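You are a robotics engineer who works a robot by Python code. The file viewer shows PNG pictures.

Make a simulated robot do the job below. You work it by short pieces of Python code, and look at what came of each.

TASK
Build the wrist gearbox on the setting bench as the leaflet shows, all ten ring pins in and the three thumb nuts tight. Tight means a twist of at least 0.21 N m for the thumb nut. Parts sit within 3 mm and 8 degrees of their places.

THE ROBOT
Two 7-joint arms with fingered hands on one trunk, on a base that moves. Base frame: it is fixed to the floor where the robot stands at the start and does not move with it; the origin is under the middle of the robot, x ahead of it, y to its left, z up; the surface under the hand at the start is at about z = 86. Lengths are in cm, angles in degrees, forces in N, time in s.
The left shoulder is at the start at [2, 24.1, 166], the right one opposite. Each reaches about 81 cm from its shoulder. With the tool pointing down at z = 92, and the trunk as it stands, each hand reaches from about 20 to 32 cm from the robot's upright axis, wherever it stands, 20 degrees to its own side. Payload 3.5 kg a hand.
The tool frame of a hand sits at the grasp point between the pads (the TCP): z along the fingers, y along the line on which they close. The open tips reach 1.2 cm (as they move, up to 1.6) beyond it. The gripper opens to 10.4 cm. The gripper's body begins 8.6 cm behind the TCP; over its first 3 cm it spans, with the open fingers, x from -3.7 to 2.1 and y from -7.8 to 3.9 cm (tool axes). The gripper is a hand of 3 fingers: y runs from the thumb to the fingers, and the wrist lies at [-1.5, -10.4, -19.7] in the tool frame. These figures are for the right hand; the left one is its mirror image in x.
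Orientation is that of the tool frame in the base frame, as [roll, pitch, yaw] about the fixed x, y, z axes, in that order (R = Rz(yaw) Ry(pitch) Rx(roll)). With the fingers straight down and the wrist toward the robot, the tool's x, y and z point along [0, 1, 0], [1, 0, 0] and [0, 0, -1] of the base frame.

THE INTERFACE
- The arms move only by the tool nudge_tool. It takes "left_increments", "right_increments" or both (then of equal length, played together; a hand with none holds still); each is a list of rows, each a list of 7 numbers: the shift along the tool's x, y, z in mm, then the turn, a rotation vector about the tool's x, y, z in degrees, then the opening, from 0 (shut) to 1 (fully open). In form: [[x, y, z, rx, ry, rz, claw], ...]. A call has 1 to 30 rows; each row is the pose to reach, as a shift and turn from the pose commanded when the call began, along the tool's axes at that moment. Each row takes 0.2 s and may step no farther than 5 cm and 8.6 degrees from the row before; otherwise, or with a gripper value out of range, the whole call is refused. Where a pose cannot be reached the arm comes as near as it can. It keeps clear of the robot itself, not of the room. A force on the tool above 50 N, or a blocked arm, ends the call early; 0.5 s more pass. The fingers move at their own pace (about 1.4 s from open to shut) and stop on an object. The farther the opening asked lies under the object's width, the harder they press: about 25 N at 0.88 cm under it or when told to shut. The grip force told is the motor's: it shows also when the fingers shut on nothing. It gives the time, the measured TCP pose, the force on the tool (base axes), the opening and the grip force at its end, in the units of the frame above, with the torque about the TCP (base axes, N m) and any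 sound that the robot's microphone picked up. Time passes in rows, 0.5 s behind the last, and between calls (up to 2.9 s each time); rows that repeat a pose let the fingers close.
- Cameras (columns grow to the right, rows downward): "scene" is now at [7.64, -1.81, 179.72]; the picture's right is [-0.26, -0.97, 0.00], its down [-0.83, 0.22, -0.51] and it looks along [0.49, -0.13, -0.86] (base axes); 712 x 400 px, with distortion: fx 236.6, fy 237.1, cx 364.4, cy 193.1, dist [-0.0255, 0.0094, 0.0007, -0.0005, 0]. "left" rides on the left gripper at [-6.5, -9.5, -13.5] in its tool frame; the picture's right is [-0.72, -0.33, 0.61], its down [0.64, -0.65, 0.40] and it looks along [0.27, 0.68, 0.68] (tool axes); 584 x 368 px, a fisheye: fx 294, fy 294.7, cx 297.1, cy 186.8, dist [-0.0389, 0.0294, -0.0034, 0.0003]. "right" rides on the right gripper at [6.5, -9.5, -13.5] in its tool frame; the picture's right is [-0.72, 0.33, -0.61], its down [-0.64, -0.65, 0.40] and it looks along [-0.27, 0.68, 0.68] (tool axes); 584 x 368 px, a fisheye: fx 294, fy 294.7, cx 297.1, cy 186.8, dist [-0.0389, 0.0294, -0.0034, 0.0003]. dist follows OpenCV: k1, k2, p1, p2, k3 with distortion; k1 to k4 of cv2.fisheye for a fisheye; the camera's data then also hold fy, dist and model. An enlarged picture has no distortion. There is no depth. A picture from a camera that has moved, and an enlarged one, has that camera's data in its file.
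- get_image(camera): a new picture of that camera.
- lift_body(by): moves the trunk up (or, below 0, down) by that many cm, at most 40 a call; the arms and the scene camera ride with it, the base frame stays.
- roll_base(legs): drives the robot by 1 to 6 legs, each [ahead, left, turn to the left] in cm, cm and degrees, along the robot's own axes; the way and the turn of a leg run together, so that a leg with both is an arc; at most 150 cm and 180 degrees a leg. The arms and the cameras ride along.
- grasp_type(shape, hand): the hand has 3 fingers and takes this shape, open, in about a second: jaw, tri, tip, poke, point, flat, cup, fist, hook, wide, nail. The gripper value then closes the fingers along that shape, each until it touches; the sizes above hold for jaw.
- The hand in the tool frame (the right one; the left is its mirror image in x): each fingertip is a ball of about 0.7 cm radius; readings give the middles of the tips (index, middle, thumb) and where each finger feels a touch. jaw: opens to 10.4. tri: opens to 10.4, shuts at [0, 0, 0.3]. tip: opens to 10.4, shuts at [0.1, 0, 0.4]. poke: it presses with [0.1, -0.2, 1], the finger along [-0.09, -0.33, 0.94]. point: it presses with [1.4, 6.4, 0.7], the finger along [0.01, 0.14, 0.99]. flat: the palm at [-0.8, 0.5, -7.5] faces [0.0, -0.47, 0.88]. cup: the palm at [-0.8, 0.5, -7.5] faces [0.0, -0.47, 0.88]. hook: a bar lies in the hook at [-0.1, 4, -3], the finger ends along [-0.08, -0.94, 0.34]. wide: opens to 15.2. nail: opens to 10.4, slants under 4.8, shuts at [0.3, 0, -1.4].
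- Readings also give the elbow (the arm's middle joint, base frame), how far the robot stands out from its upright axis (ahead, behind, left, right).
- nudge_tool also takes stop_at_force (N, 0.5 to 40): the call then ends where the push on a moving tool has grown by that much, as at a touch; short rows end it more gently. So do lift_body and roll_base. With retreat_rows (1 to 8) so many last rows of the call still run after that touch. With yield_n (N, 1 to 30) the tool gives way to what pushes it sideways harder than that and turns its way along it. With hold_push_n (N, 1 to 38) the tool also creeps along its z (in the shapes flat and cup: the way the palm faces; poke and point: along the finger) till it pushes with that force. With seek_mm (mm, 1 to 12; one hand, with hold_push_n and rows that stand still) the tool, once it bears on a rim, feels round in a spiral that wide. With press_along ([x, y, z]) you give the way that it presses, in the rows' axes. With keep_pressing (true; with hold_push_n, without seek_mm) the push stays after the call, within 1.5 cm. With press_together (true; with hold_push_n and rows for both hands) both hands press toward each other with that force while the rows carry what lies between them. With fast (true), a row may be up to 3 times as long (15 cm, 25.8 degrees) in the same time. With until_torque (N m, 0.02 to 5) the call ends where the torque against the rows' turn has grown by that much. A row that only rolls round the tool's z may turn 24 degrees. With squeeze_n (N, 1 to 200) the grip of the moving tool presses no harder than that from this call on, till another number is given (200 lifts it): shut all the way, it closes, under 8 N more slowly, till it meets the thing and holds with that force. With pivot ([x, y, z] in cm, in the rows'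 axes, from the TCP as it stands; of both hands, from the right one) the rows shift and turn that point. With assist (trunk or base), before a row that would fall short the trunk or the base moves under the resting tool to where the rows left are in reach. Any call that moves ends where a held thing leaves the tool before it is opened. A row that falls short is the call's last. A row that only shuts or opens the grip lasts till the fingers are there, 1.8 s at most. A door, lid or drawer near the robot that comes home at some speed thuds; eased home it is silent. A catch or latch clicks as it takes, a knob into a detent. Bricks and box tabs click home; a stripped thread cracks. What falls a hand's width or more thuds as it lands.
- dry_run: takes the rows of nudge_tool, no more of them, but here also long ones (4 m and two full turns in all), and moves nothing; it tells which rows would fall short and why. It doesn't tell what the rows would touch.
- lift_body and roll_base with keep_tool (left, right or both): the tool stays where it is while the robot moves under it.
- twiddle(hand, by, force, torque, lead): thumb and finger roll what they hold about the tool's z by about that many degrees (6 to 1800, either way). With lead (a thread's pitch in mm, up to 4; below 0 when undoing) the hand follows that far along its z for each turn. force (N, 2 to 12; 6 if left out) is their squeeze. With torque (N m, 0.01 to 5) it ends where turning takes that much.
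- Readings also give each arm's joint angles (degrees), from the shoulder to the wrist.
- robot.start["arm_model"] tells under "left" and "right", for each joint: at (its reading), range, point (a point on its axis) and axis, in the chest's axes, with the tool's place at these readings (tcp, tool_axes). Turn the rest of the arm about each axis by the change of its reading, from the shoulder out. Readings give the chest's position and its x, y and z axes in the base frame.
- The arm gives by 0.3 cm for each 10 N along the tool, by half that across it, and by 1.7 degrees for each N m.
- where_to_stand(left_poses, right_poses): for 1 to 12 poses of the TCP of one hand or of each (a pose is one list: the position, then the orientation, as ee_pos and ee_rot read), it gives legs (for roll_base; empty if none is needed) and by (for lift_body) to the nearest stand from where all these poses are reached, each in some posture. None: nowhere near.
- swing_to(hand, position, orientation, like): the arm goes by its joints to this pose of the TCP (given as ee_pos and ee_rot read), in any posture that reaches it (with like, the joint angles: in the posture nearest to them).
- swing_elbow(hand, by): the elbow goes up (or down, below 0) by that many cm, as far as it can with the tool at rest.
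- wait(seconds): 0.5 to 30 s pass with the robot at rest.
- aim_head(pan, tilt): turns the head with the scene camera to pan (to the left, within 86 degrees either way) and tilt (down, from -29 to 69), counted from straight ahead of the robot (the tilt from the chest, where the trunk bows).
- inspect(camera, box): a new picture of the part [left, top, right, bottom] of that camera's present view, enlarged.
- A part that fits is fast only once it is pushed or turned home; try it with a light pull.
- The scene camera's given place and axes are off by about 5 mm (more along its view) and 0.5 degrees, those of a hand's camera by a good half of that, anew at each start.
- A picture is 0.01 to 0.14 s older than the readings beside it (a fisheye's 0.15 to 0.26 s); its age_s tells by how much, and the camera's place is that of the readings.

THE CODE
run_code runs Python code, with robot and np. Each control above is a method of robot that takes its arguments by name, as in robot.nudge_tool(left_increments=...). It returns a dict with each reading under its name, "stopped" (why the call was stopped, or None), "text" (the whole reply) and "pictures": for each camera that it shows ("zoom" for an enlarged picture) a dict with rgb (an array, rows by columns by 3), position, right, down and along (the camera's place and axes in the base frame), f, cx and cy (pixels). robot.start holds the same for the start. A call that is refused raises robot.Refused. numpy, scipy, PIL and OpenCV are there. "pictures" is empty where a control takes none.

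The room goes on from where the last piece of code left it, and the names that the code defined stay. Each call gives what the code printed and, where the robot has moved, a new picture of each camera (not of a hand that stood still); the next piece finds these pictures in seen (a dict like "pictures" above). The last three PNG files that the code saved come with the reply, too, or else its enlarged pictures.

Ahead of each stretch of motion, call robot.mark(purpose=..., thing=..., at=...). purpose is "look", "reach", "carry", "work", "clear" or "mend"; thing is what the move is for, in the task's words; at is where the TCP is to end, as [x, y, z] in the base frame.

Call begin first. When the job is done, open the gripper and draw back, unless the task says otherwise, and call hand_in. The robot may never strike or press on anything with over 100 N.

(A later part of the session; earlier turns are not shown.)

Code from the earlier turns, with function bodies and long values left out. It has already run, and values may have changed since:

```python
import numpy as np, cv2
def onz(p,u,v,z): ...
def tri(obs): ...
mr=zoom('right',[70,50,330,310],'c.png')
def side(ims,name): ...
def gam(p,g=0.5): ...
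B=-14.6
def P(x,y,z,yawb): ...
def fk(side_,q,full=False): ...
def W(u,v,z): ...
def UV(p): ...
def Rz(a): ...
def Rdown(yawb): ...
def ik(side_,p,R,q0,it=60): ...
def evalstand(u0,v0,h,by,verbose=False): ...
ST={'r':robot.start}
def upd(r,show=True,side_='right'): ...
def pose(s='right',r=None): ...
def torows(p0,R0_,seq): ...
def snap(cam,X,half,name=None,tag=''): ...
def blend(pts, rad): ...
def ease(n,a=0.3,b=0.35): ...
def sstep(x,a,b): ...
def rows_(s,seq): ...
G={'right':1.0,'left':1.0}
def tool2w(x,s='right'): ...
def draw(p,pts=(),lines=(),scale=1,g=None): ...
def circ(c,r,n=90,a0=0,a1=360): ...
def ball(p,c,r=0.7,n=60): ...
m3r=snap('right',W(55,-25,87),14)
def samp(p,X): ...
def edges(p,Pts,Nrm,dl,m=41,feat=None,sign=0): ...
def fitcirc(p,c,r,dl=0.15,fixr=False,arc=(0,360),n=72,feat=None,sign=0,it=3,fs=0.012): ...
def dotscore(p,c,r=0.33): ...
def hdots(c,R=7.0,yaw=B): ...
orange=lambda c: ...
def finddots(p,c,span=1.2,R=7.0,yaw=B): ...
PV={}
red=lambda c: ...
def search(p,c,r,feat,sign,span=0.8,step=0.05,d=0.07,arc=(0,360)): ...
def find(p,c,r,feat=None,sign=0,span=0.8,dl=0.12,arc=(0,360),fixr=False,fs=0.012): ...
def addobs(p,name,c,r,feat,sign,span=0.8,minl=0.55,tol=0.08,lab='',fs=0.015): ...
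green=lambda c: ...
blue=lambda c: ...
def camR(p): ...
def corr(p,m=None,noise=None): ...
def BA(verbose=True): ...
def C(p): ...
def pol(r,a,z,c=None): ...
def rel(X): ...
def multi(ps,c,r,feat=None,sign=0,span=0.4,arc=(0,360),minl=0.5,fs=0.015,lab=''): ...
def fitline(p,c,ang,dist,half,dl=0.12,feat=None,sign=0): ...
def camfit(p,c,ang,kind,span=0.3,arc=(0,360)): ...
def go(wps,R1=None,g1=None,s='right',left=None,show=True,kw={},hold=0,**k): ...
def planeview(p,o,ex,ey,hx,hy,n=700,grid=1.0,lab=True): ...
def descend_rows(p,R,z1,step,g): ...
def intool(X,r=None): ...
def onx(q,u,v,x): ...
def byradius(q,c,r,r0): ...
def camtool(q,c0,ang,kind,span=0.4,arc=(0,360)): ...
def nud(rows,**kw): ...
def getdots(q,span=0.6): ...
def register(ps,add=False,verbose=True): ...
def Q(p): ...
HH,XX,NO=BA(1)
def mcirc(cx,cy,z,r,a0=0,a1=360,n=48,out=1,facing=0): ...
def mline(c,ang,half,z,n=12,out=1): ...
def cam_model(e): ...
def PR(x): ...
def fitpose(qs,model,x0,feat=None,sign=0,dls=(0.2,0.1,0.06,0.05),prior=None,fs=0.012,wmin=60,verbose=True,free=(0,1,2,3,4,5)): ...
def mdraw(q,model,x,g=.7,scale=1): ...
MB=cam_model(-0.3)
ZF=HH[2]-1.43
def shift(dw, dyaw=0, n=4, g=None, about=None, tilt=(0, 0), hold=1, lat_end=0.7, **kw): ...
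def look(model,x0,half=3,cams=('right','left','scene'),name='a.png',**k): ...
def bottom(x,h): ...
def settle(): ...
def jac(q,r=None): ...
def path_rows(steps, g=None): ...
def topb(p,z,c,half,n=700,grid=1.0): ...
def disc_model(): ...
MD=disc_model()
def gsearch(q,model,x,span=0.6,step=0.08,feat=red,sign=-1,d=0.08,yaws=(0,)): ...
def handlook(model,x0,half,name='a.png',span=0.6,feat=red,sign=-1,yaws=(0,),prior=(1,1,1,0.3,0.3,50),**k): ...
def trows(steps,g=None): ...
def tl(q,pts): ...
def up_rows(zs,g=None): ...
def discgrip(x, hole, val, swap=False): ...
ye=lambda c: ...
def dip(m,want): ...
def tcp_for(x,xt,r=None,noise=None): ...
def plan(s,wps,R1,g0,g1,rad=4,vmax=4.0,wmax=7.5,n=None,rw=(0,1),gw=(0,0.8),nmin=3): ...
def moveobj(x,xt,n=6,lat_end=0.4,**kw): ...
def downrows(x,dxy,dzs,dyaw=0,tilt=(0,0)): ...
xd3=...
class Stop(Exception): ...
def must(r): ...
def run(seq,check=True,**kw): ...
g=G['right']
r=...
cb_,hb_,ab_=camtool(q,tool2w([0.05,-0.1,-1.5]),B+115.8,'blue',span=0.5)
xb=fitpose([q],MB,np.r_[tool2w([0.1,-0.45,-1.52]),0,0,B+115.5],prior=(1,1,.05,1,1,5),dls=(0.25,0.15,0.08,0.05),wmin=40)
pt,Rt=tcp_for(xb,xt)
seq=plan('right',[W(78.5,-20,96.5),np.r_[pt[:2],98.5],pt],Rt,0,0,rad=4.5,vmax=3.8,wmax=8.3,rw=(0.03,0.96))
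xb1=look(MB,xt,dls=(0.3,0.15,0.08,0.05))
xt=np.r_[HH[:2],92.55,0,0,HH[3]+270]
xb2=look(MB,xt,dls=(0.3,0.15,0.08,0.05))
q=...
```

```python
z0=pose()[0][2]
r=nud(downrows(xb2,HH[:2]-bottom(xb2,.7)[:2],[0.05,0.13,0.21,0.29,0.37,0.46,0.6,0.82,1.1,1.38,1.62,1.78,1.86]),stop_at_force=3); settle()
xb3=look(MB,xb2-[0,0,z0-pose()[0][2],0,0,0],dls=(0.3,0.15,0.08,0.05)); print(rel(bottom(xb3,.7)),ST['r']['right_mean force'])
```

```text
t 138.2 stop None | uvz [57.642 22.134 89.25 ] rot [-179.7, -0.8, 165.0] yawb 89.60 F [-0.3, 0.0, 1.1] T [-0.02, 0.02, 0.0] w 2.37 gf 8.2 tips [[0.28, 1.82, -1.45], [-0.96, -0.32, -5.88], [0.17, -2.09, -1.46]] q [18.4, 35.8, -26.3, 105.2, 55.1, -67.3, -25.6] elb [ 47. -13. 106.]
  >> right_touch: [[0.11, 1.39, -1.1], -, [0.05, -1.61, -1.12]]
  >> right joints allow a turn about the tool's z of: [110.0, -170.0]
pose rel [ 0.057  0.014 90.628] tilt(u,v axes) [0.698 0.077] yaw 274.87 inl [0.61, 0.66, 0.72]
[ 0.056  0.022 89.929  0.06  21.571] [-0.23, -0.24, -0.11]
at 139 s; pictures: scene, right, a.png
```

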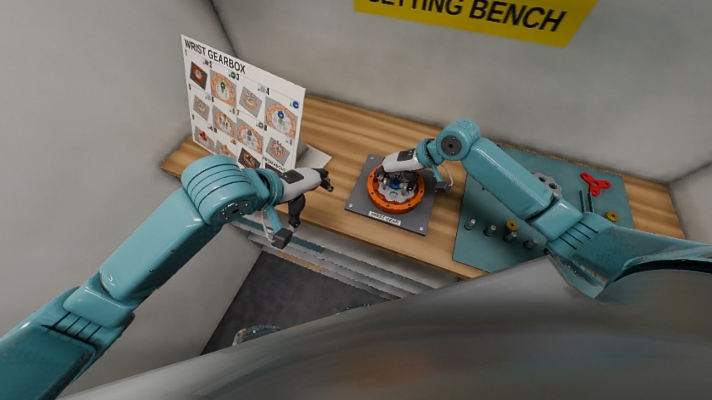

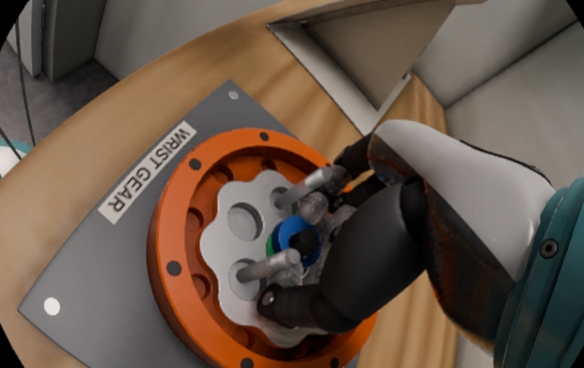

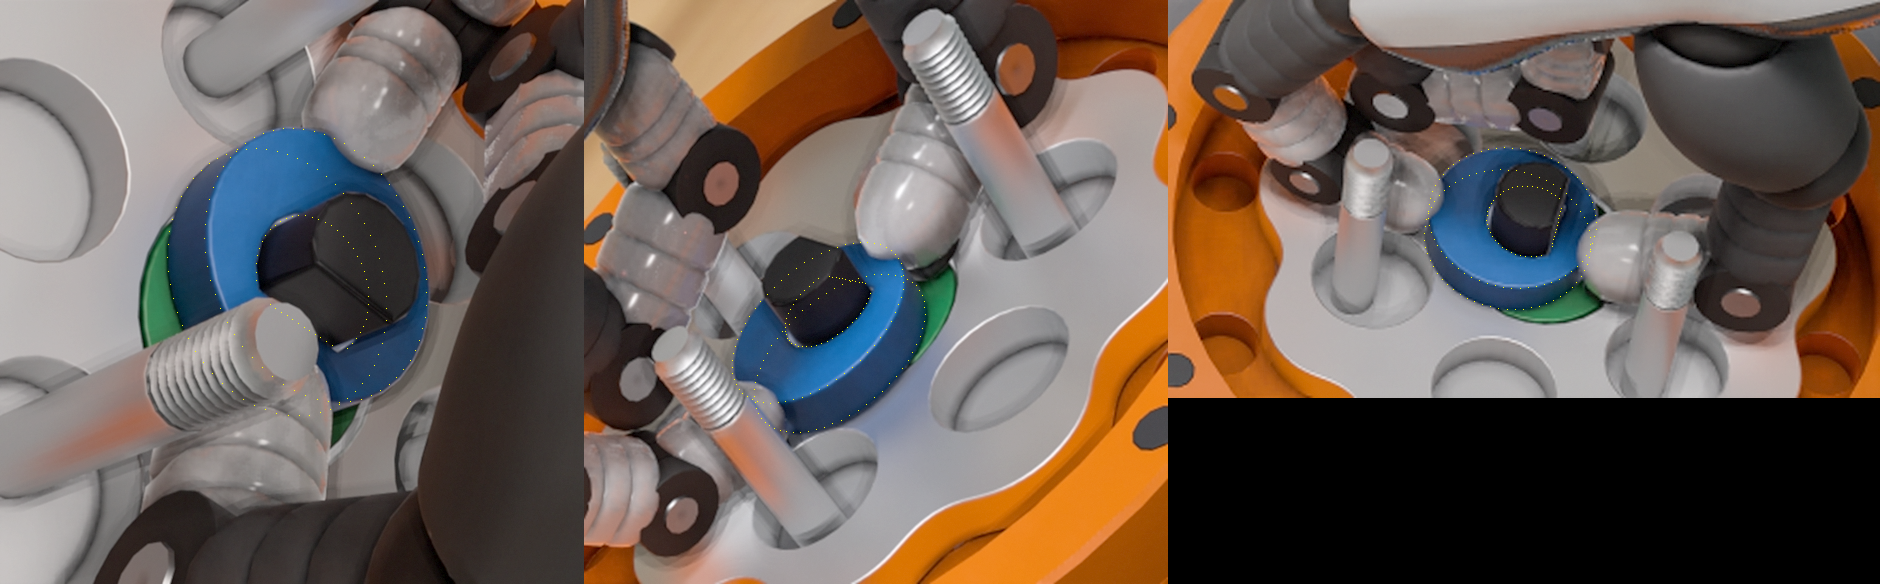

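```python
robot.mark(purpose='clear',thing='blue cam',at=list(pose()[0]+[0,0,7]))
r=nud([[0,0,0,0,0,0,0.345]])
x2=np.r_[XX['D2'],0,0,HH[3]]; mid,ps,sep=discgrip(x2,0,190,swap=True); print(UV(mid),ps)
robot.mark(purpose='reach',thing='second disc',at=list(mid))
p0_=pose()[0]; tgt=np.r_[mid[:2],93.5]
seq=plan('right',[np.r_[p0_[:2],97.5],np.r_[tgt[:2],97.5],tgt],Rdown(ps),G['right'],1.0,rad=3,vmax=3.4,rw=(0.12,0.95),gw=(0.18,0.9))
must(run(seq)); upd(robot.grasp_type(shape='tip',hand='right'))
xb4=look(MB,np.r_[HH[:2],ZF+1.43,0,0,HH[3]+270],cams=('left','scene'),dls=(0.2,0.1,0.06,0.05),half=4)
xd3=look(MD,xd3,half=7,cams=('left','scene'),feat=red,sign=-1,dls=(0.2,0.1,0.06,0.05),name='b.png')
x2=handlook(MD,x2,6.5,name='c.png',span=0.8)
```

```text
t 140.2 stop None | uvz [57.642 22.134 89.26 ] rot [-179.7, -0.8, 165.0] yawb 89.60 F [-0.8, 0.0, 0.4] T [0.04, 0.02, 0.02] w 3.65 gf 0.1 tips [[0.16, 2.46, -1.4], [-0.92, -0.38, -4.69], [0.16, -2.61, -1.54]] q [18.4, 35.8, -26.2, 105.2, 55.0, -67.3, -25.5] elb [ 47. -13. 106.]
  >> left_mean force: [-0.03, 0.03, -0.04]
  >> right_mean force: [-0.05, 0.12, 0.28]
  >> right joints allow a turn about the tool's z of: [110.0, -170.0]
[ 70.695 -17.223  88.458] 6.359099841961367
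t 144.8 stop None | uvz [ 70.584 -17.235  93.2  ] rot [-179.6, -0.1, 81.6] yawb 6.20 F [-0.2, -0.1, -0.5] T [0.0, 0.0, 0.01] w 10.23 gf 0.1 tips [[-0.02, 5.71, 0.18], [-0.92, -0.38, -4.69], [-0.01, -6.0, 0.16]] q [-26.8, 38.8, 41.6, 108.3, 41.8, -65.0, 12.3] elb [ 34. -26. 109.]
  >> right joints allow a turn about the tool's z of: [220.0, -180.0]
t 145.7 stop None | uvz [ 70.603 -17.23   93.23 ] rot [-179.7, -0.2, 81.8] yawb 6.40 F [0.3, -1.1, 0.0] T [0.01, 0.03, 0.01] w 10.23 gf 0.1 tips [[-0.02, 5.71, 0.18], [-0.92, -0.38, -4.69], [-0.01, -6.0, 0.16]] q [-26.8, 38.9, 41.6, 108.4, 41.8, -65.0, 12.3] elb [ 34. -26. 110.]
pose rel [ 0.074  0.011 90.603] tilt(u,v axes) [0.044 0.089] yaw 272.54 inl [0.6, 0.77]
pose rel [ 0.092 -0.303 89.818] tilt(u,v axes) [-0.067 -0.173] yaw 120.59 inl [0.66, 0.75]
pose rel [ 14.298 -38.303  88.798] tilt(u,v axes) [0.106 0.038] yaw 0.05 inl [0.9]
  uv [ 71.911 -16.616  88.798] in tool [0.449 1.391 4.427]
at 146 s; pictures: scene, right, a.png, b.png, c.png
```

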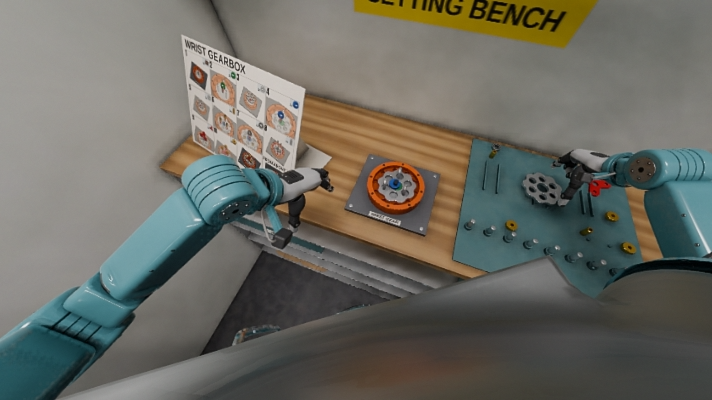

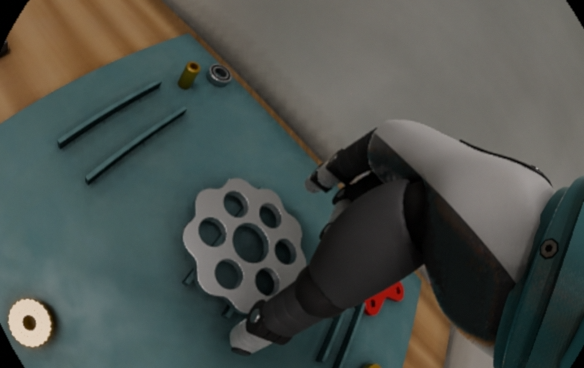

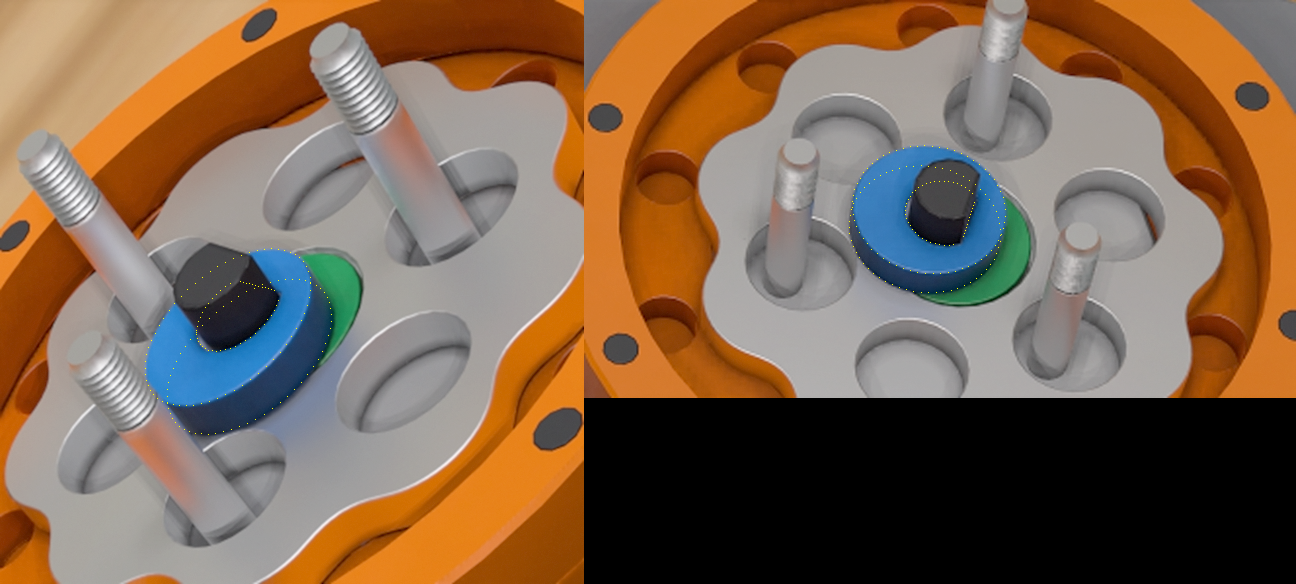

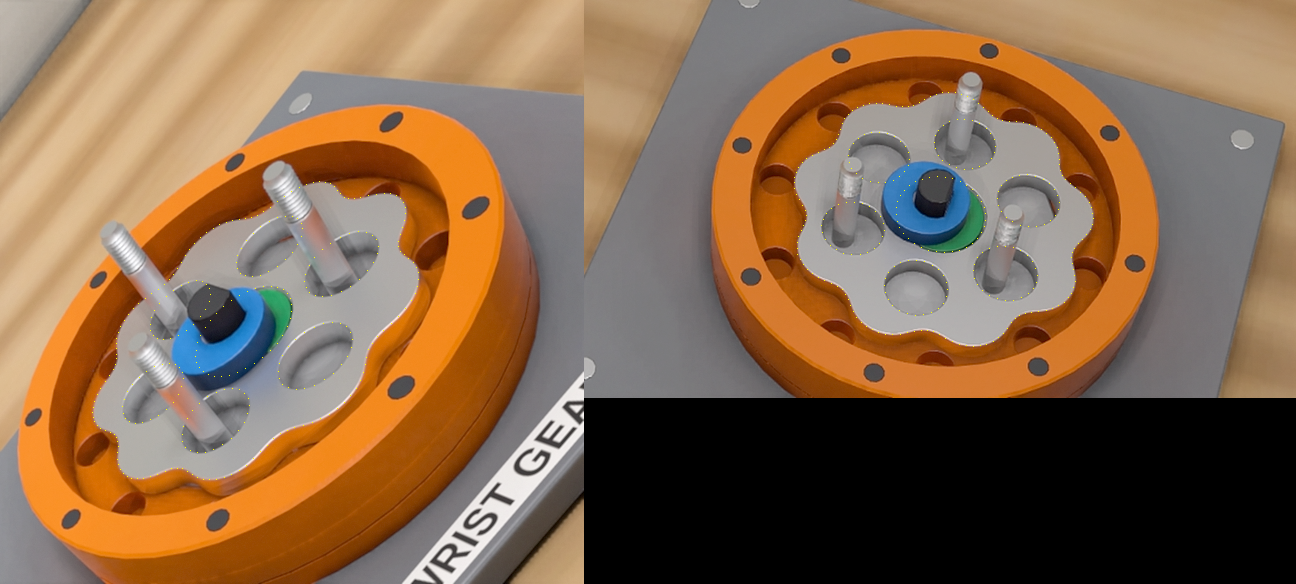

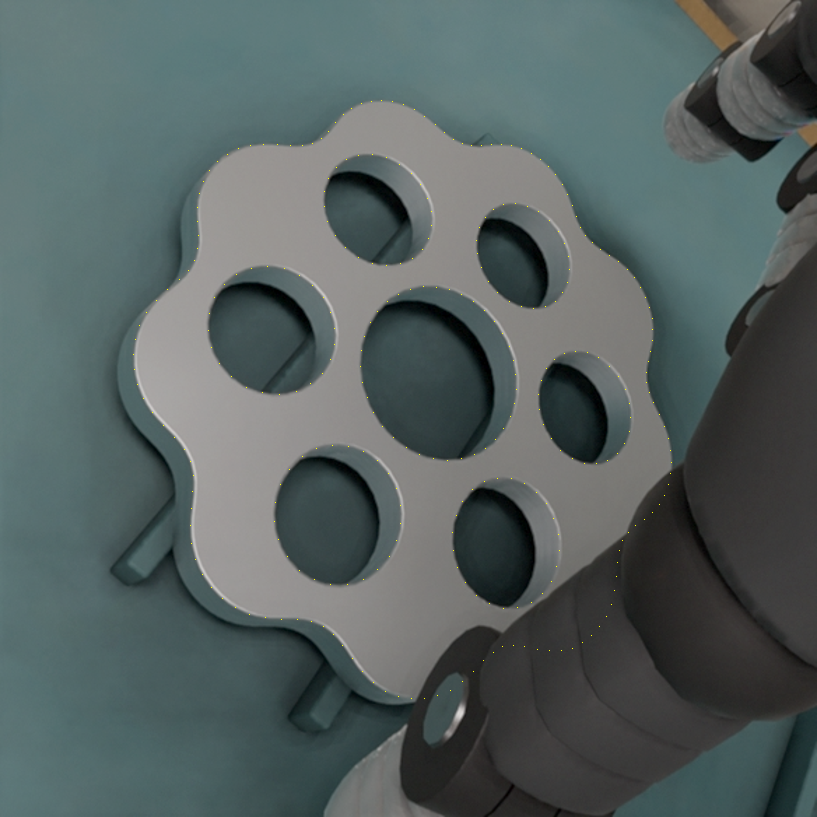

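```python
ZS=HH[2]+1.065; ZT=HH[2]+3.10
V=[Q(snap(c,pol(0,0,92),4.5)) for c in ('left','scene')]
multi(V,pol(0,0,ZS),0.69,arc=(B-30,B+210),lab='shaft',span=0.15)
for a in (0,120,240): multi(V,pol(3.1,a,ZT),0.3,lab='stud',fs=0.02,span=0.12)
mid,ps,sep=discgrip(x2,0,190,swap=True); R1=Rdown(ps); tgt=mid+[0,0,1.85]-R1@[0.1,0.0,0]
must(go([tgt+[0,0,0.8],tgt],R1,0.70,rad=0.4,vmax=0.7,gw=(0,0.5),nmin=6)); settle()
x2=handlook(MD,x2,6.5,prior=(1,1,1,5,5,50)); mid,ps,sep=discgrip(x2,0,190,swap=True); print('mid in tool',intool(mid),ps,ST['r']['right_fingertips'],ST['r']['right_width'])
```

```text
shaft [  0.019  -0.009  91.528   0.021 -26.516] r [0.69  0.687] res [0. 0.]
stud [ 3.128 -0.002 93.573  3.128 -0.031] r [0.299 0.301] res [0.01 0.01]
stud [ -1.523   2.683  93.559   3.085 119.575] r [0.295 0.294] res [0. 0.]
stud [  -1.547   -2.688   93.583    3.101 -119.923] r [0.303 0.294] res [0. 0.]
t 147.4 stop None | uvz [ 70.53  -17.187  90.81 ] rot [-180.0, 0.1, 81.5] yawb 6.10 F [0.6, 0.4, 0.4] T [-0.03, -0.02, 0.02] w 7.38 gf 0.2 tips [[0.0, 4.17, 0.39], [-0.93, -0.28, -4.86], [0.06, -4.41, 0.36]] q [-25.8, 37.0, 38.7, 105.8, 39.2, -61.4, 11.7] elb [ 33. -26. 109.]
  >> right joints allow a turn about the tool's z of: [210.0, -170.0]
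pose rel [ 14.349 -38.34   88.657] tilt(u,v axes) [-0.047  0.   ] yaw -0.08 inl [0.8]
  uv [ 71.962 -16.653  88.657] in tool [0.374 1.492 2.142]
mid in tool [0.029 0.194 2.143] 6.284029534573111 [[0.04, 4.37, 0.38], [-0.93, -0.35, -4.73], [0.06, -4.41, 0.36]] 7.65
at 148 s; pictures: scene, right, a.png
```

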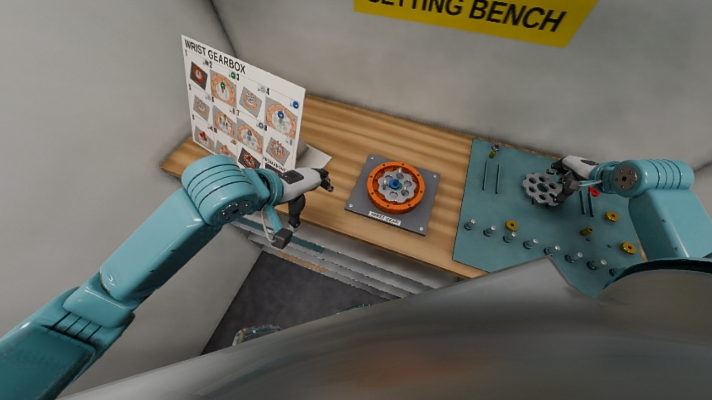

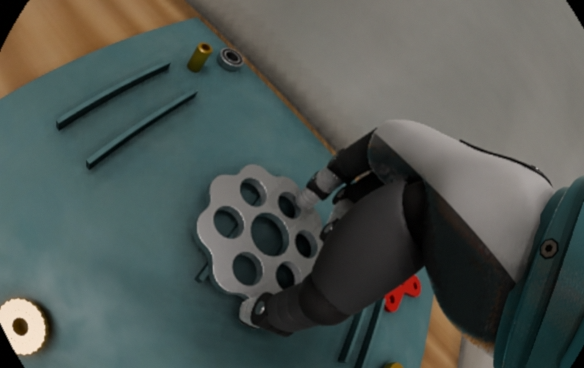

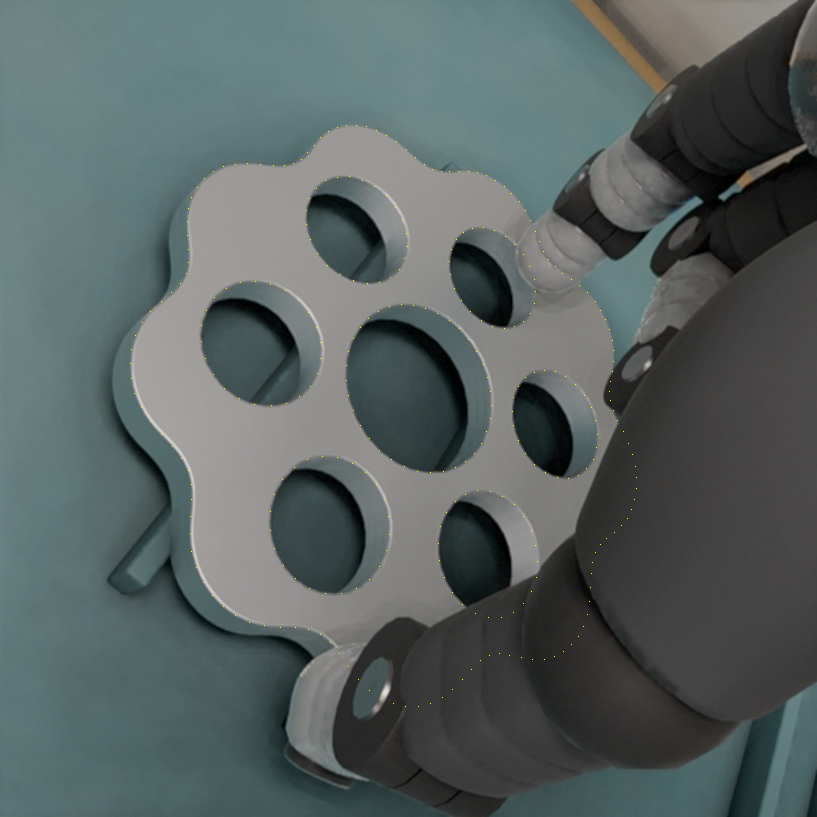

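```python
r=nud(dip(intool(mid),[-0.1,0.04,-0.08]),stop_at_force=3); settle()
x2=handlook(MD,x2,6.5,prior=(1,1,1,5,5,50)); mid,ps,sep=discgrip(x2,0,190,swap=True); print('mid in tool',intool(mid),ST['r'].get('right_touch'),ST['r']['right_mean force'])
```

```text
t 149.8 stop None | uvz [ 70.651 -17.176  88.46 ] rot [-180.0, 0.1, 81.5] yawb 6.10 F [1.2, 0.6, -0.5] T [0.0, 0.0, -0.01] w 7.65 gf 0.1 tips [[0.04, 4.37, 0.38], [-0.93, -0.35, -4.73], [0.06, -4.41, 0.36]] q [-24.4, 35.9, 36.0, 102.4, 37.7, -58.0, 10.7] elb [ 33. -25. 108.]
  >> right joints allow a turn about the tool's z of: [200.0, -170.0]
pose rel [ 14.341 -38.314  88.661] tilt(u,v axes) [-0.053  0.036] yaw 0.00 inl [0.64]
  uv [ 71.954 -16.627  88.661] in tool [ 0.409  1.364 -0.212]
mid in tool [ 0.062  0.067 -0.212] None [0.19, -0.32, 0.02]
at 150 s; pictures: scene, right, a.png
```

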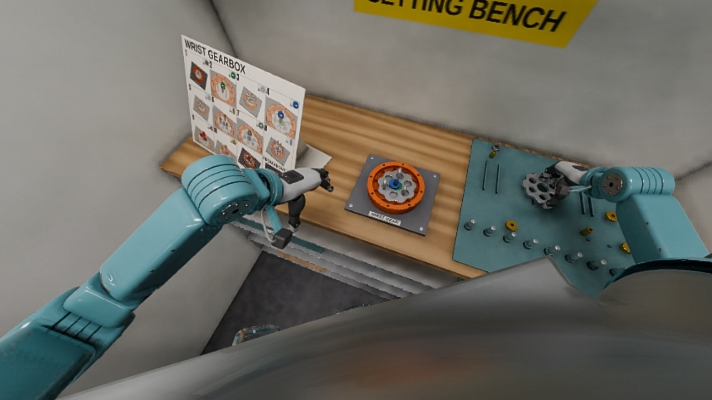

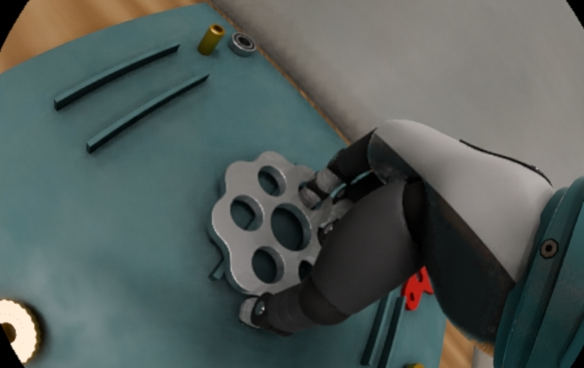

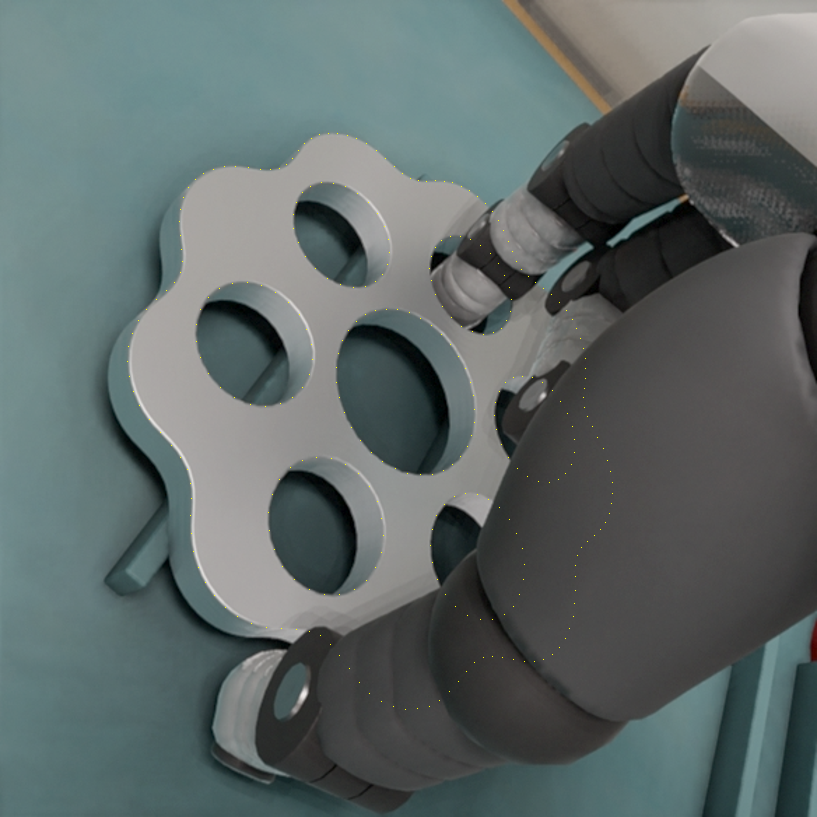

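```python
g=G['right']
r=must(nud([[1.2,0,0,0,0,0,g],[1.8,0,0,0,0,0,0.6],[1.8,0,0,0,0,0,0.0],[1.8,0,0,0,0,0,0.0]],squeeze_n=30))
if r['right_finger_force']>18:
    robot.mark(purpose='carry',thing='second disc',at=list(pol(0,0,90.6)+Rz(HH[3])@[-0.21,-1.03,0]))
    r=must(nud(up_rows([0.12,0.4,0.85,1.35,1.75,1.95,2.0]))); settle(); print(ST['r']['right_mean force'])
    x2=handlook(MD,x2+[0,0,1.8,-3,0,0],6.5,prior=(1,1,1,20,20,50),span=0.6); print('mid in tool',intool(discgrip(x2,0,190,True)[0]))
```

```text
t 152.1 stop None | uvz [ 70.639 -16.972  88.38 ] rot [-180.0, 0.1, 81.5] yawb 6.10 F [0.5, 0.5, 0.1] T [0.0, 0.06, 0.02] w 5.98 gf 24.5 tips [[-0.11, 3.64, 0.41], [-0.89, -0.41, -5.47], [0.04, -3.81, 0.29]] q [-24.3, 35.8, 35.9, 102.6, 37.5, -58.1, 10.9] elb [ 33. -25. 108.]
  >> left_mean force: [-0.06, -0.28, 0.28]
  >> right_mean force: [0.29, -0.09, -0.27]
  >> right_touch: [[0.0, 3.39, 0.49], -, [0.09, -3.28, 0.3]]
  >> right joints allow a turn about the tool's z of: [200.0, -170.0]
t 153.7 stop None | uvz [ 70.598 -16.931  90.48 ] rot [-180.0, 0.1, 81.5] yawb 6.10 F [-0.5, 0.2, -2.6] T [0.01, 0.04, 0.04] w 5.75 gf 24.5 tips [[-0.11, 3.64, 0.41], [-0.87, -0.33, -5.8], [0.04, -3.81, 0.29]] q [-25.1, 37.0, 37.9, 105.4, 38.6, -61.2, 12.0] elb [ 33. -26. 108.]
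  >> right_touch: [[0.04, 3.35, 0.44], -, [0.14, -3.28, 0.32]]
  >> right joints allow a turn about the tool's z of: [210.0, -170.0]
[-0.32, -0.2, -3.16]
pose rel [ 14.423 -38.194  90.653] tilt(u,v axes) [-4.842  0.246] yaw -0.71 inl [0.63]
  uv [ 72.035 -16.506  90.653] in tool [ 0.279  1.473 -0.174]
mid in tool [-0.051  0.172 -0.173]
at 154 s; pictures: scene, right, a.png
```

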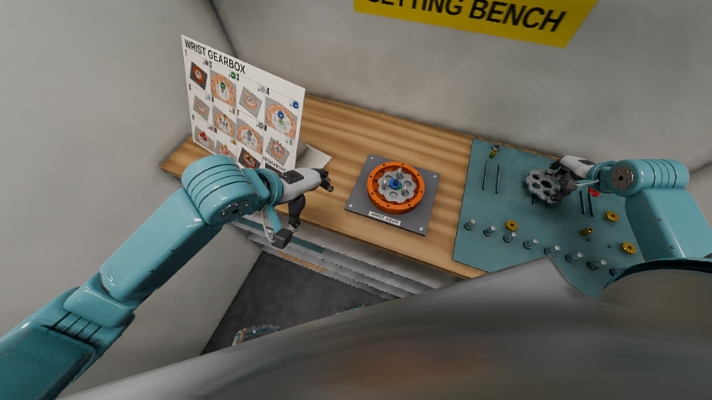

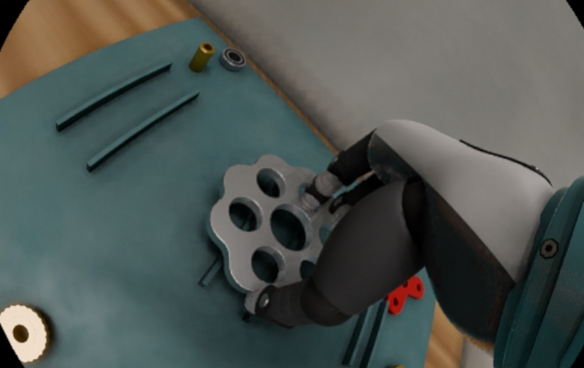

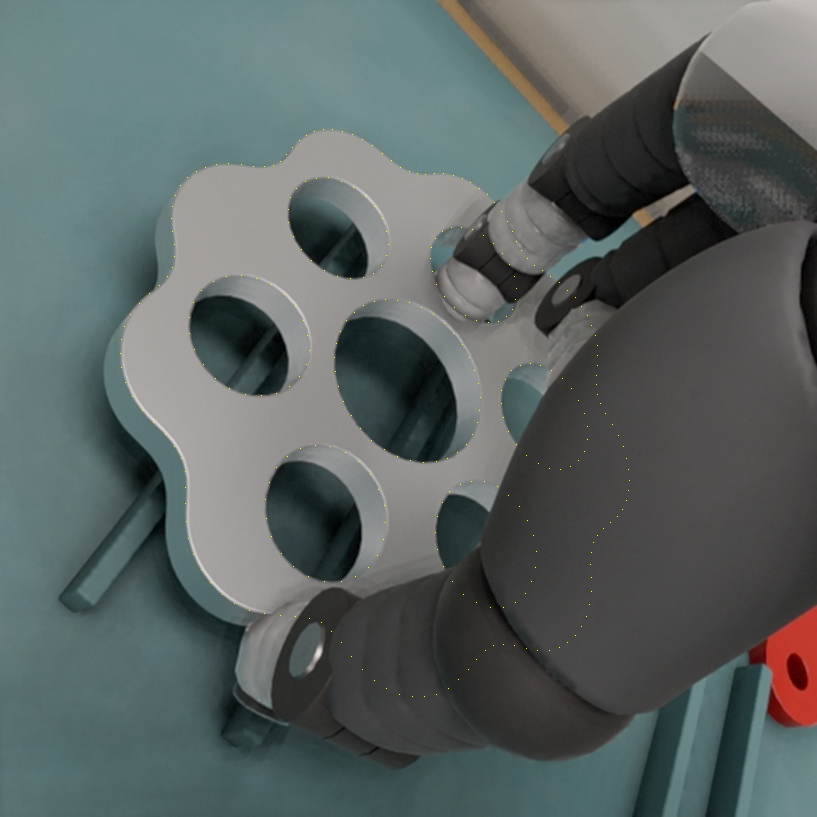

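```python
CB=xb4[:3]+PR(xb4)@[-0.3,0,0]; print(rel(CB))
xt=np.r_[CB[:2],95.4,0,0,HH[3]+60]
xe=x2.copy(); xe[3:5]*=6.8/4.85
pt,Rt=tcp_for(xe,xt); p0_=pose()[0]
seq=plan('right',[np.r_[p0_[:2],97.5],np.r_[pt[:2],98],pt],Rt,0,0,rad=4,vmax=3.2,wmax=7.2,rw=(0.05,0.95)); print(len(seq))
must(run(seq)); settle()
xe1=look(MD,xt,half=7,feat=red,sign=-1,dls=(0.5,0.3,0.15,0.08,0.05))
```

```text
[ 0.061  0.31  90.604  0.316 78.958]
20
t 158.4 stop None | uvz [57.332 20.628 95.04 ] rot [178.7, -6.4, 142.4] yawb 67.00 F [-0.3, -0.1, -3.8] T [-0.04, 0.02, 0.02] w 5.73 gf 24.7 tips [[-0.11, 3.64, 0.41], [-0.87, -0.33, -5.8], [-0.08, -3.82, 0.3]] q [12.9, 38.0, -17.9, 120.3, 46.3, -72.7, 4.3] elb [ 45. -15. 106.]
  >> right_touch: [[-0.01, 3.36, 0.46], -, [-0.1, -3.29, 0.33]]
  >> right joints allow a turn about the tool's z of: [80.0, -190.0]
pose rel [ 0.087  0.216 95.22 ] tilt(u,v axes) [-0.616 -3.431] yaw 61.12 inl [0.38, 0.44, 0.45]
at 159 s; pictures: scene, right, a.png
```

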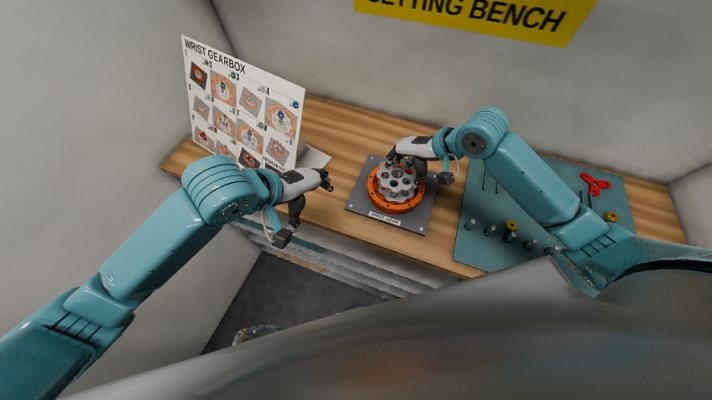

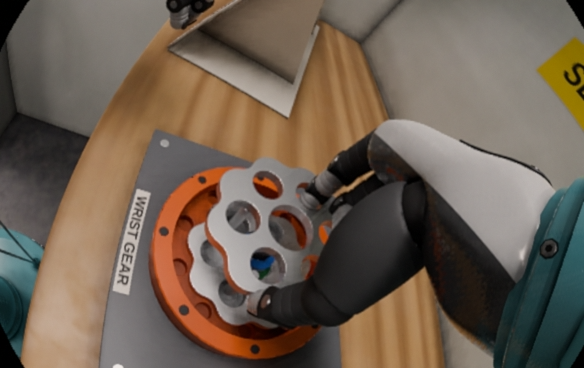

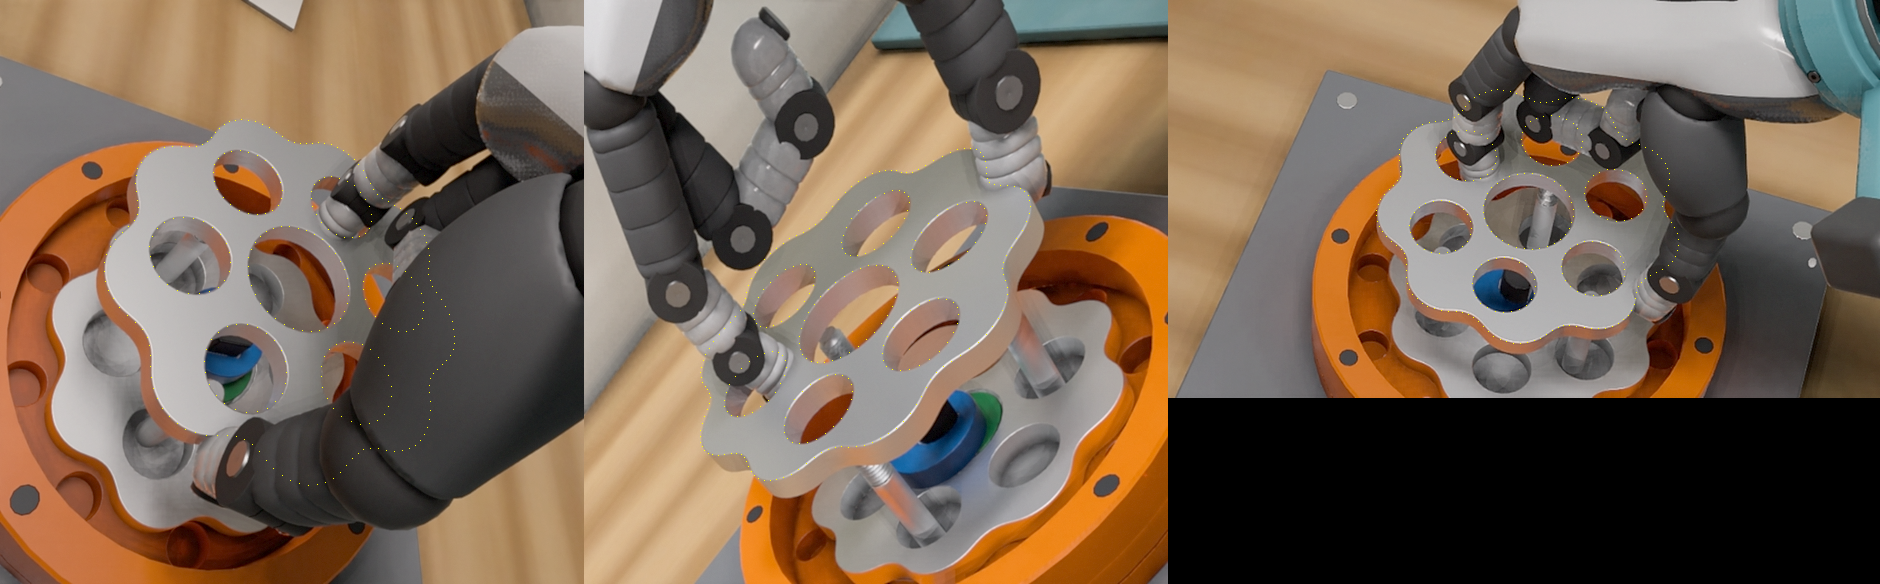

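```python
ax=pose()[1][:,1]; crp=np.sign(np.dot(xe1[3:5],ax[:2]))*ax[:2]
xt=np.r_[CB[:2],91.85,*(-0.8*crp),HH[3]+60]
must(moveobj(xe1,xt,n=9,lat_end=0.22,stop_at_force=3)); settle()
xe2=look(MD,xt,half=7,feat=red,sign=-1,dls=(0.4,0.2,0.1,0.06,0.05)); print(rel(bottom(xe2,.75))-rel(CB))
```

```text
t 161.0 stop None | uvz [57.302 20.661 91.81 ] rot [179.6, -10.6, 141.0] yawb 65.60 F [1.2, 0.2, -2.7] T [-0.04, 0.01, -0.02] w 5.73 gf 25.4 tips [[-0.11, 3.64, 0.41], [-0.87, -0.33, -5.8], [-0.03, -3.87, 0.32]] q [11.1, 36.5, -18.0, 114.1, 48.6, -68.3, 1.7] elb [ 44. -15. 106.]
  >> right_touch: [[-0.02, 3.4, 0.47], -, [0.12, -3.29, 0.29]]
  >> right joints allow a turn about the tool's z of: [90.0, -180.0]
pose rel [ 0.064  0.317 91.987] tilt(u,v axes) [0.132 1.28 ] yaw 58.90 inl [0.52, 0.44, 0.57]
[-0.013  0.008  0.634  0.006  2.553]
at 162 s; pictures: scene, right, a.png
```

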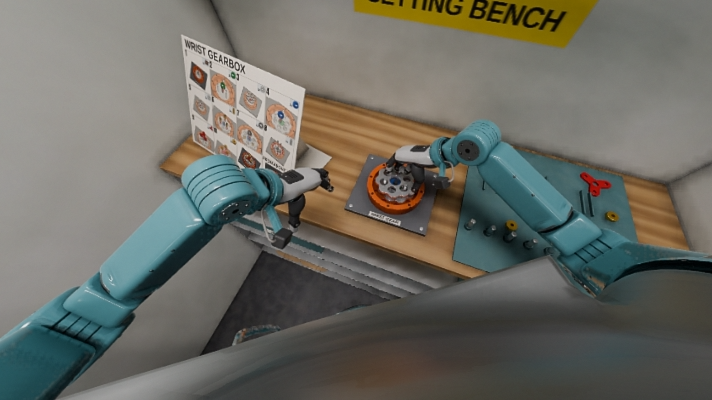

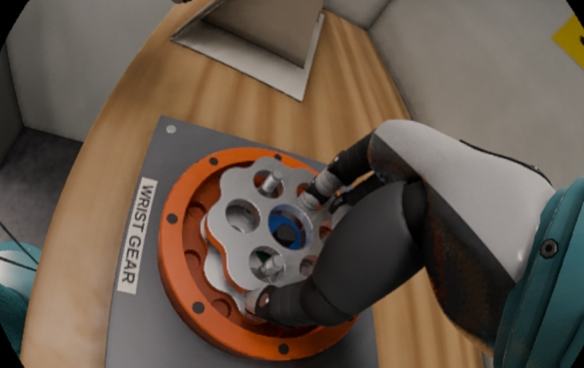

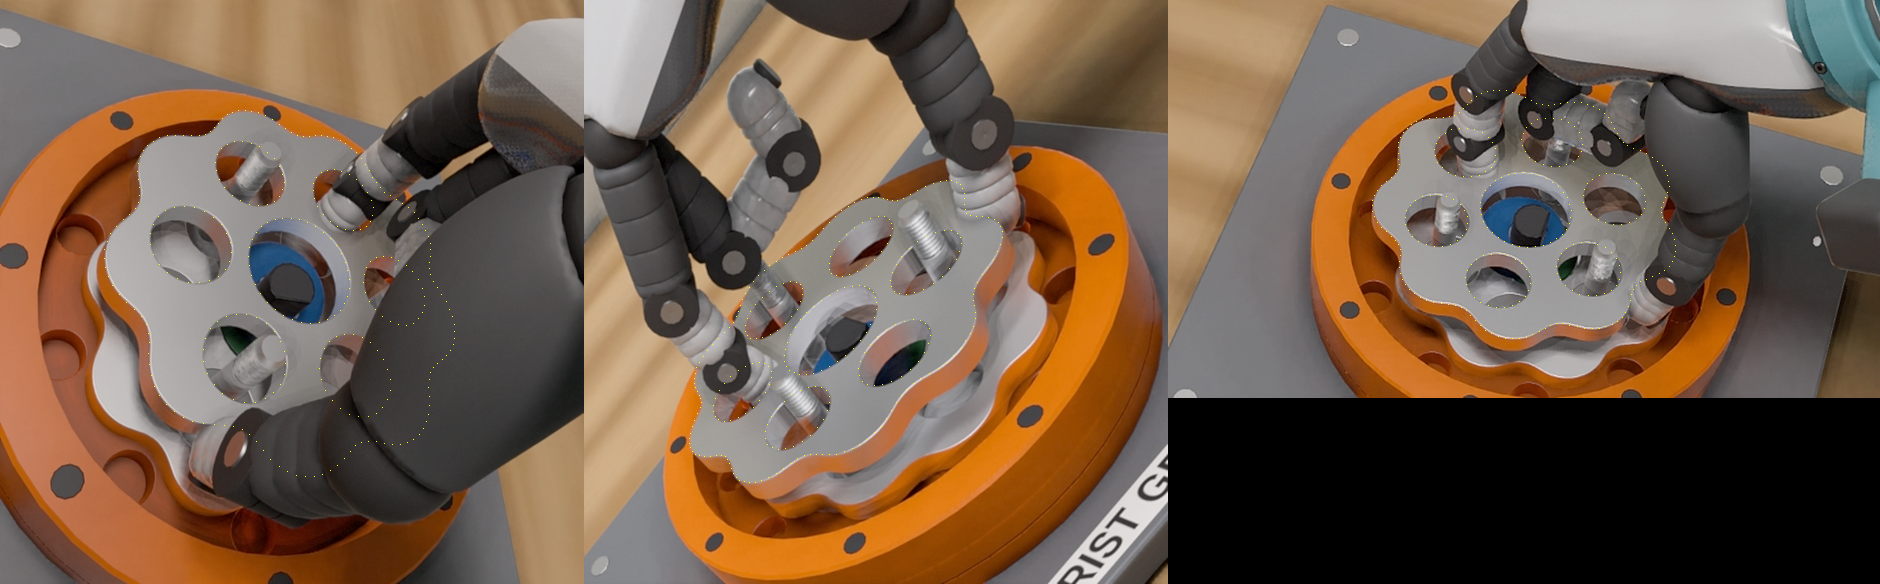

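```python
z0=pose()[0][2]
r=nud(downrows(xe2,CB[:2]-bottom(xe2,.75)[:2],[0.08,0.22,0.37,0.5,0.6,0.68,0.76,0.84,0.92,1.0],dyaw=1.1,tilt=-0.7*xe2[3:5]),stop_at_force=3); settle()
xe3=look(MD,np.r_[CB[:2],xe2[2]-(z0-pose()[0][2]),0,0,HH[3]+60],half=7,feat=red,sign=-1,dls=(0.3,0.15,0.06,0.05)); print(rel(bottom(xe3,.75))-rel(CB),ST['r']['right_mean force'])
```

```text
t 164.2 stop stopped in row 10 (right hand): the force on the tool changed by as much as was asked; the commanded pose now lies on the row's line, as far along as the tool got | uvz [57.28  20.707 91.11 ] rot [179.2, -10.1, 142.0] yawb 66.60 F [-0.5, -0.2, -2.3] T [-0.01, -0.01, -0.04] w 5.69 gf 24.8 tips [[-0.11, 3.64, 0.41], [-0.87, -0.33, -5.8], [-0.08, -3.84, 0.34]] q [10.4, 36.5, -18.5, 113.3, 48.3, -66.6, 0.0] elb [ 44. -15. 105.]
  >> right_touch: [[0.02, 3.45, 0.39], [-1.76, 2.41, -2.71], [-0.01, -3.32, 0.37]]
  >> right joints allow a turn about the tool's z of: [100.0, -180.0]
  >> stopped in row 10 (right hand): the force on the tool changed by as much as was asked; the commanded pose now lies on the row's line, as far along as the tool got
pose rel [ 0.023  0.257 91.136] tilt(u,v axes) [-0.126 -0.606] yaw 60.82 inl [0.54, 0.59, 0.58]
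[-0.03  -0.055 -0.218 -0.059  4.125] [-0.09, 0.24, -2.28]
at 165 s; pictures: scene, right, a.png
```

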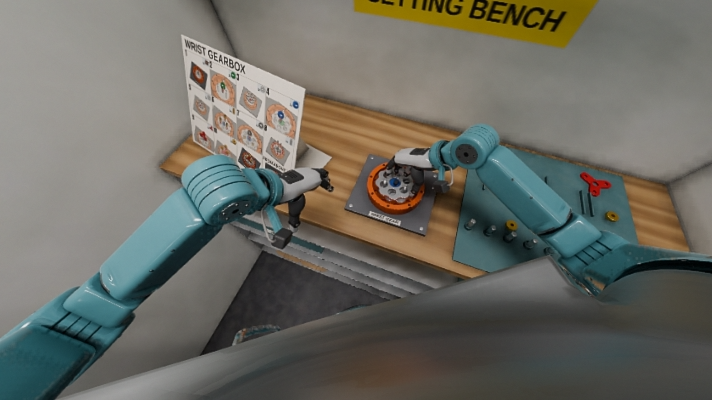

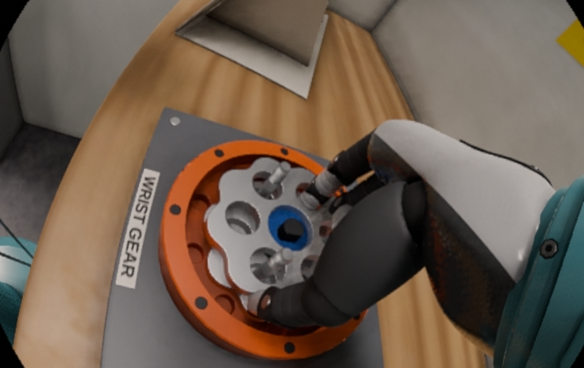

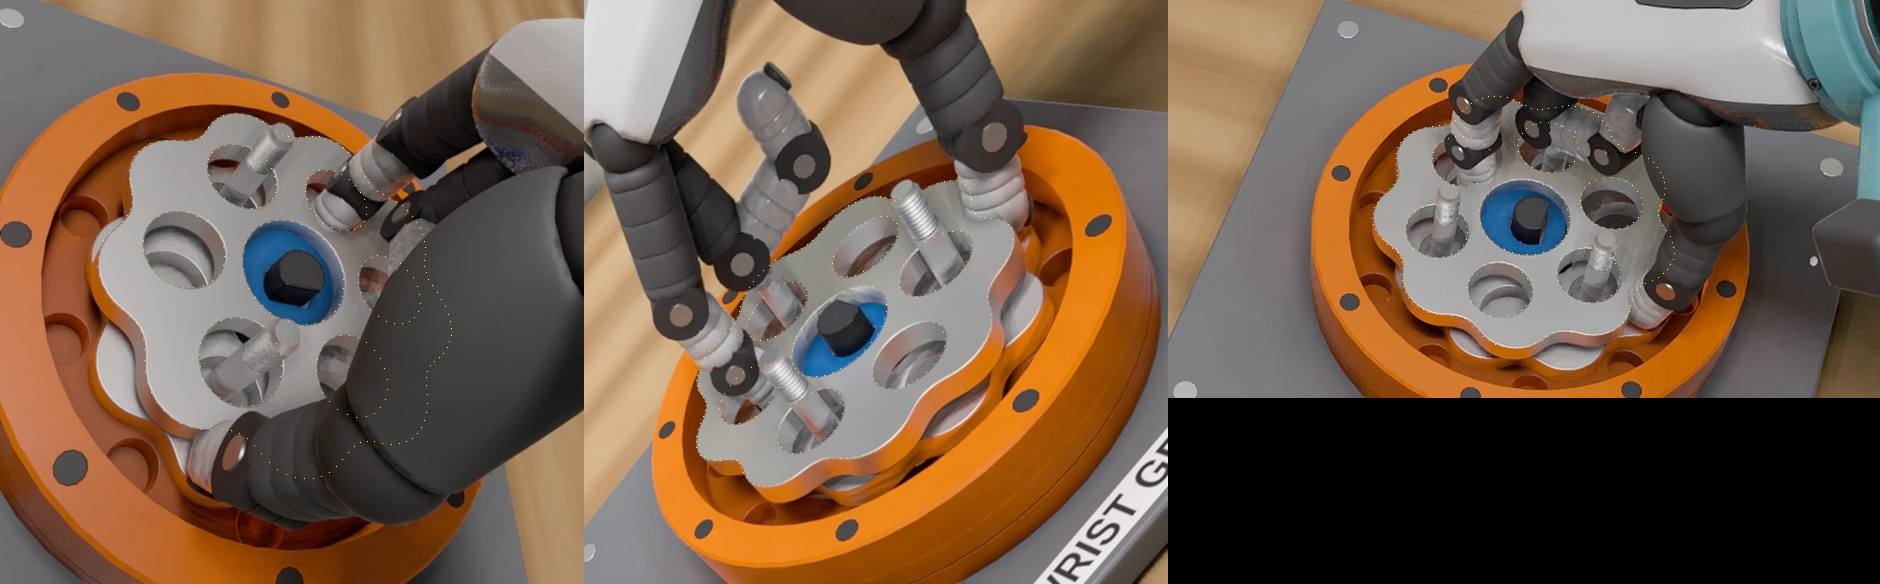

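```python
robot.mark(purpose='clear',thing='second disc',at=list(pose()[0]+[0,0,7]))
r=nud([[0,0,0,0,0,0,0.67]]); settle()
xe4=look(MD,np.r_[CB[:2],90.6,0,0,HH[3]+60],half=7,feat=red,sign=-1,dls=(0.3,0.15,0.06,0.05))
SL={}
for k,a,b in [('s1',(402,68),(398,106)),('s2',(140,196),(237,267)),('s3',(463,309),(429,305))]:
    X,res=tri([(C(m3r),*a),(C(mr),*b)]); SL[k]=X; print(k,UV(X),res)
q=C(PV['p9']); X=onz(q,198,105,SL['s2'][2]); 
f=find(q,X,0.43,red,1,0.2); print(UV(f['c']),f['r'],f['inl'])
f2_=find(q,X,0.62,red,-1,0.1); print(UV(f2_['c']),f2_['r'],f2_['inl'])
side([topb(gam(q,.7),X[2],X,1.2,n=500,grid=0.2),planeview(gam(q,.7),X-[0,0,1.5],np.cross([0,0,1],(q['position']-X)*[1,1,0]/np.linalg.norm((q['position']-X)[:2])),np.array([0,0,-1.]),1.5,2.6,n=700,grid=0.5)],'b.png')
```

```text
t 166.1 stop None | uvz [57.277 20.717 91.12 ] rot [178.9, -10.1, 141.9] yawb 66.50 F [-0.6, 0.4, 0.2] T [0.01, 0.01, 0.04] w 7.22 gf 0.0 tips [[0.06, 4.24, 0.46], [-0.93, -0.3, -5.12], [-0.04, -4.37, 0.32]] q [10.3, 36.5, -18.5, 113.3, 48.4, -66.4, -0.1] elb [ 44. -15. 105.]
  >> left_mean force: [0.1, -0.15, -0.07]
  >> right_mean force: [-0.13, 0.32, -0.44]
  >> right_touch: [-, [-1.84, 2.4, -2.73], -]
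  >> right joints allow a turn about the tool's z of: [100.0, -180.0]
pose rel [ 0.011  0.295 90.656] tilt(u,v axes) [-0.11  -0.231] yaw 59.73 inl [0.55, 0.73, 0.66]
s1 [79.901 -2.577 89.284] [0.06 0.06]
s2 [ 48.182 -14.089  88.902] [0.05 0.05]
s3 [ 62.263 -26.967  89.149] [0.08 0.08]
[ 48.248 -14.013  88.902] 0.43323742331171516 1.0
[ 48.245 -14.015  88.902] 0.6378305656443437 0.8611111111111112
at 167 s; pictures: scene, right, a.png, b.png
```

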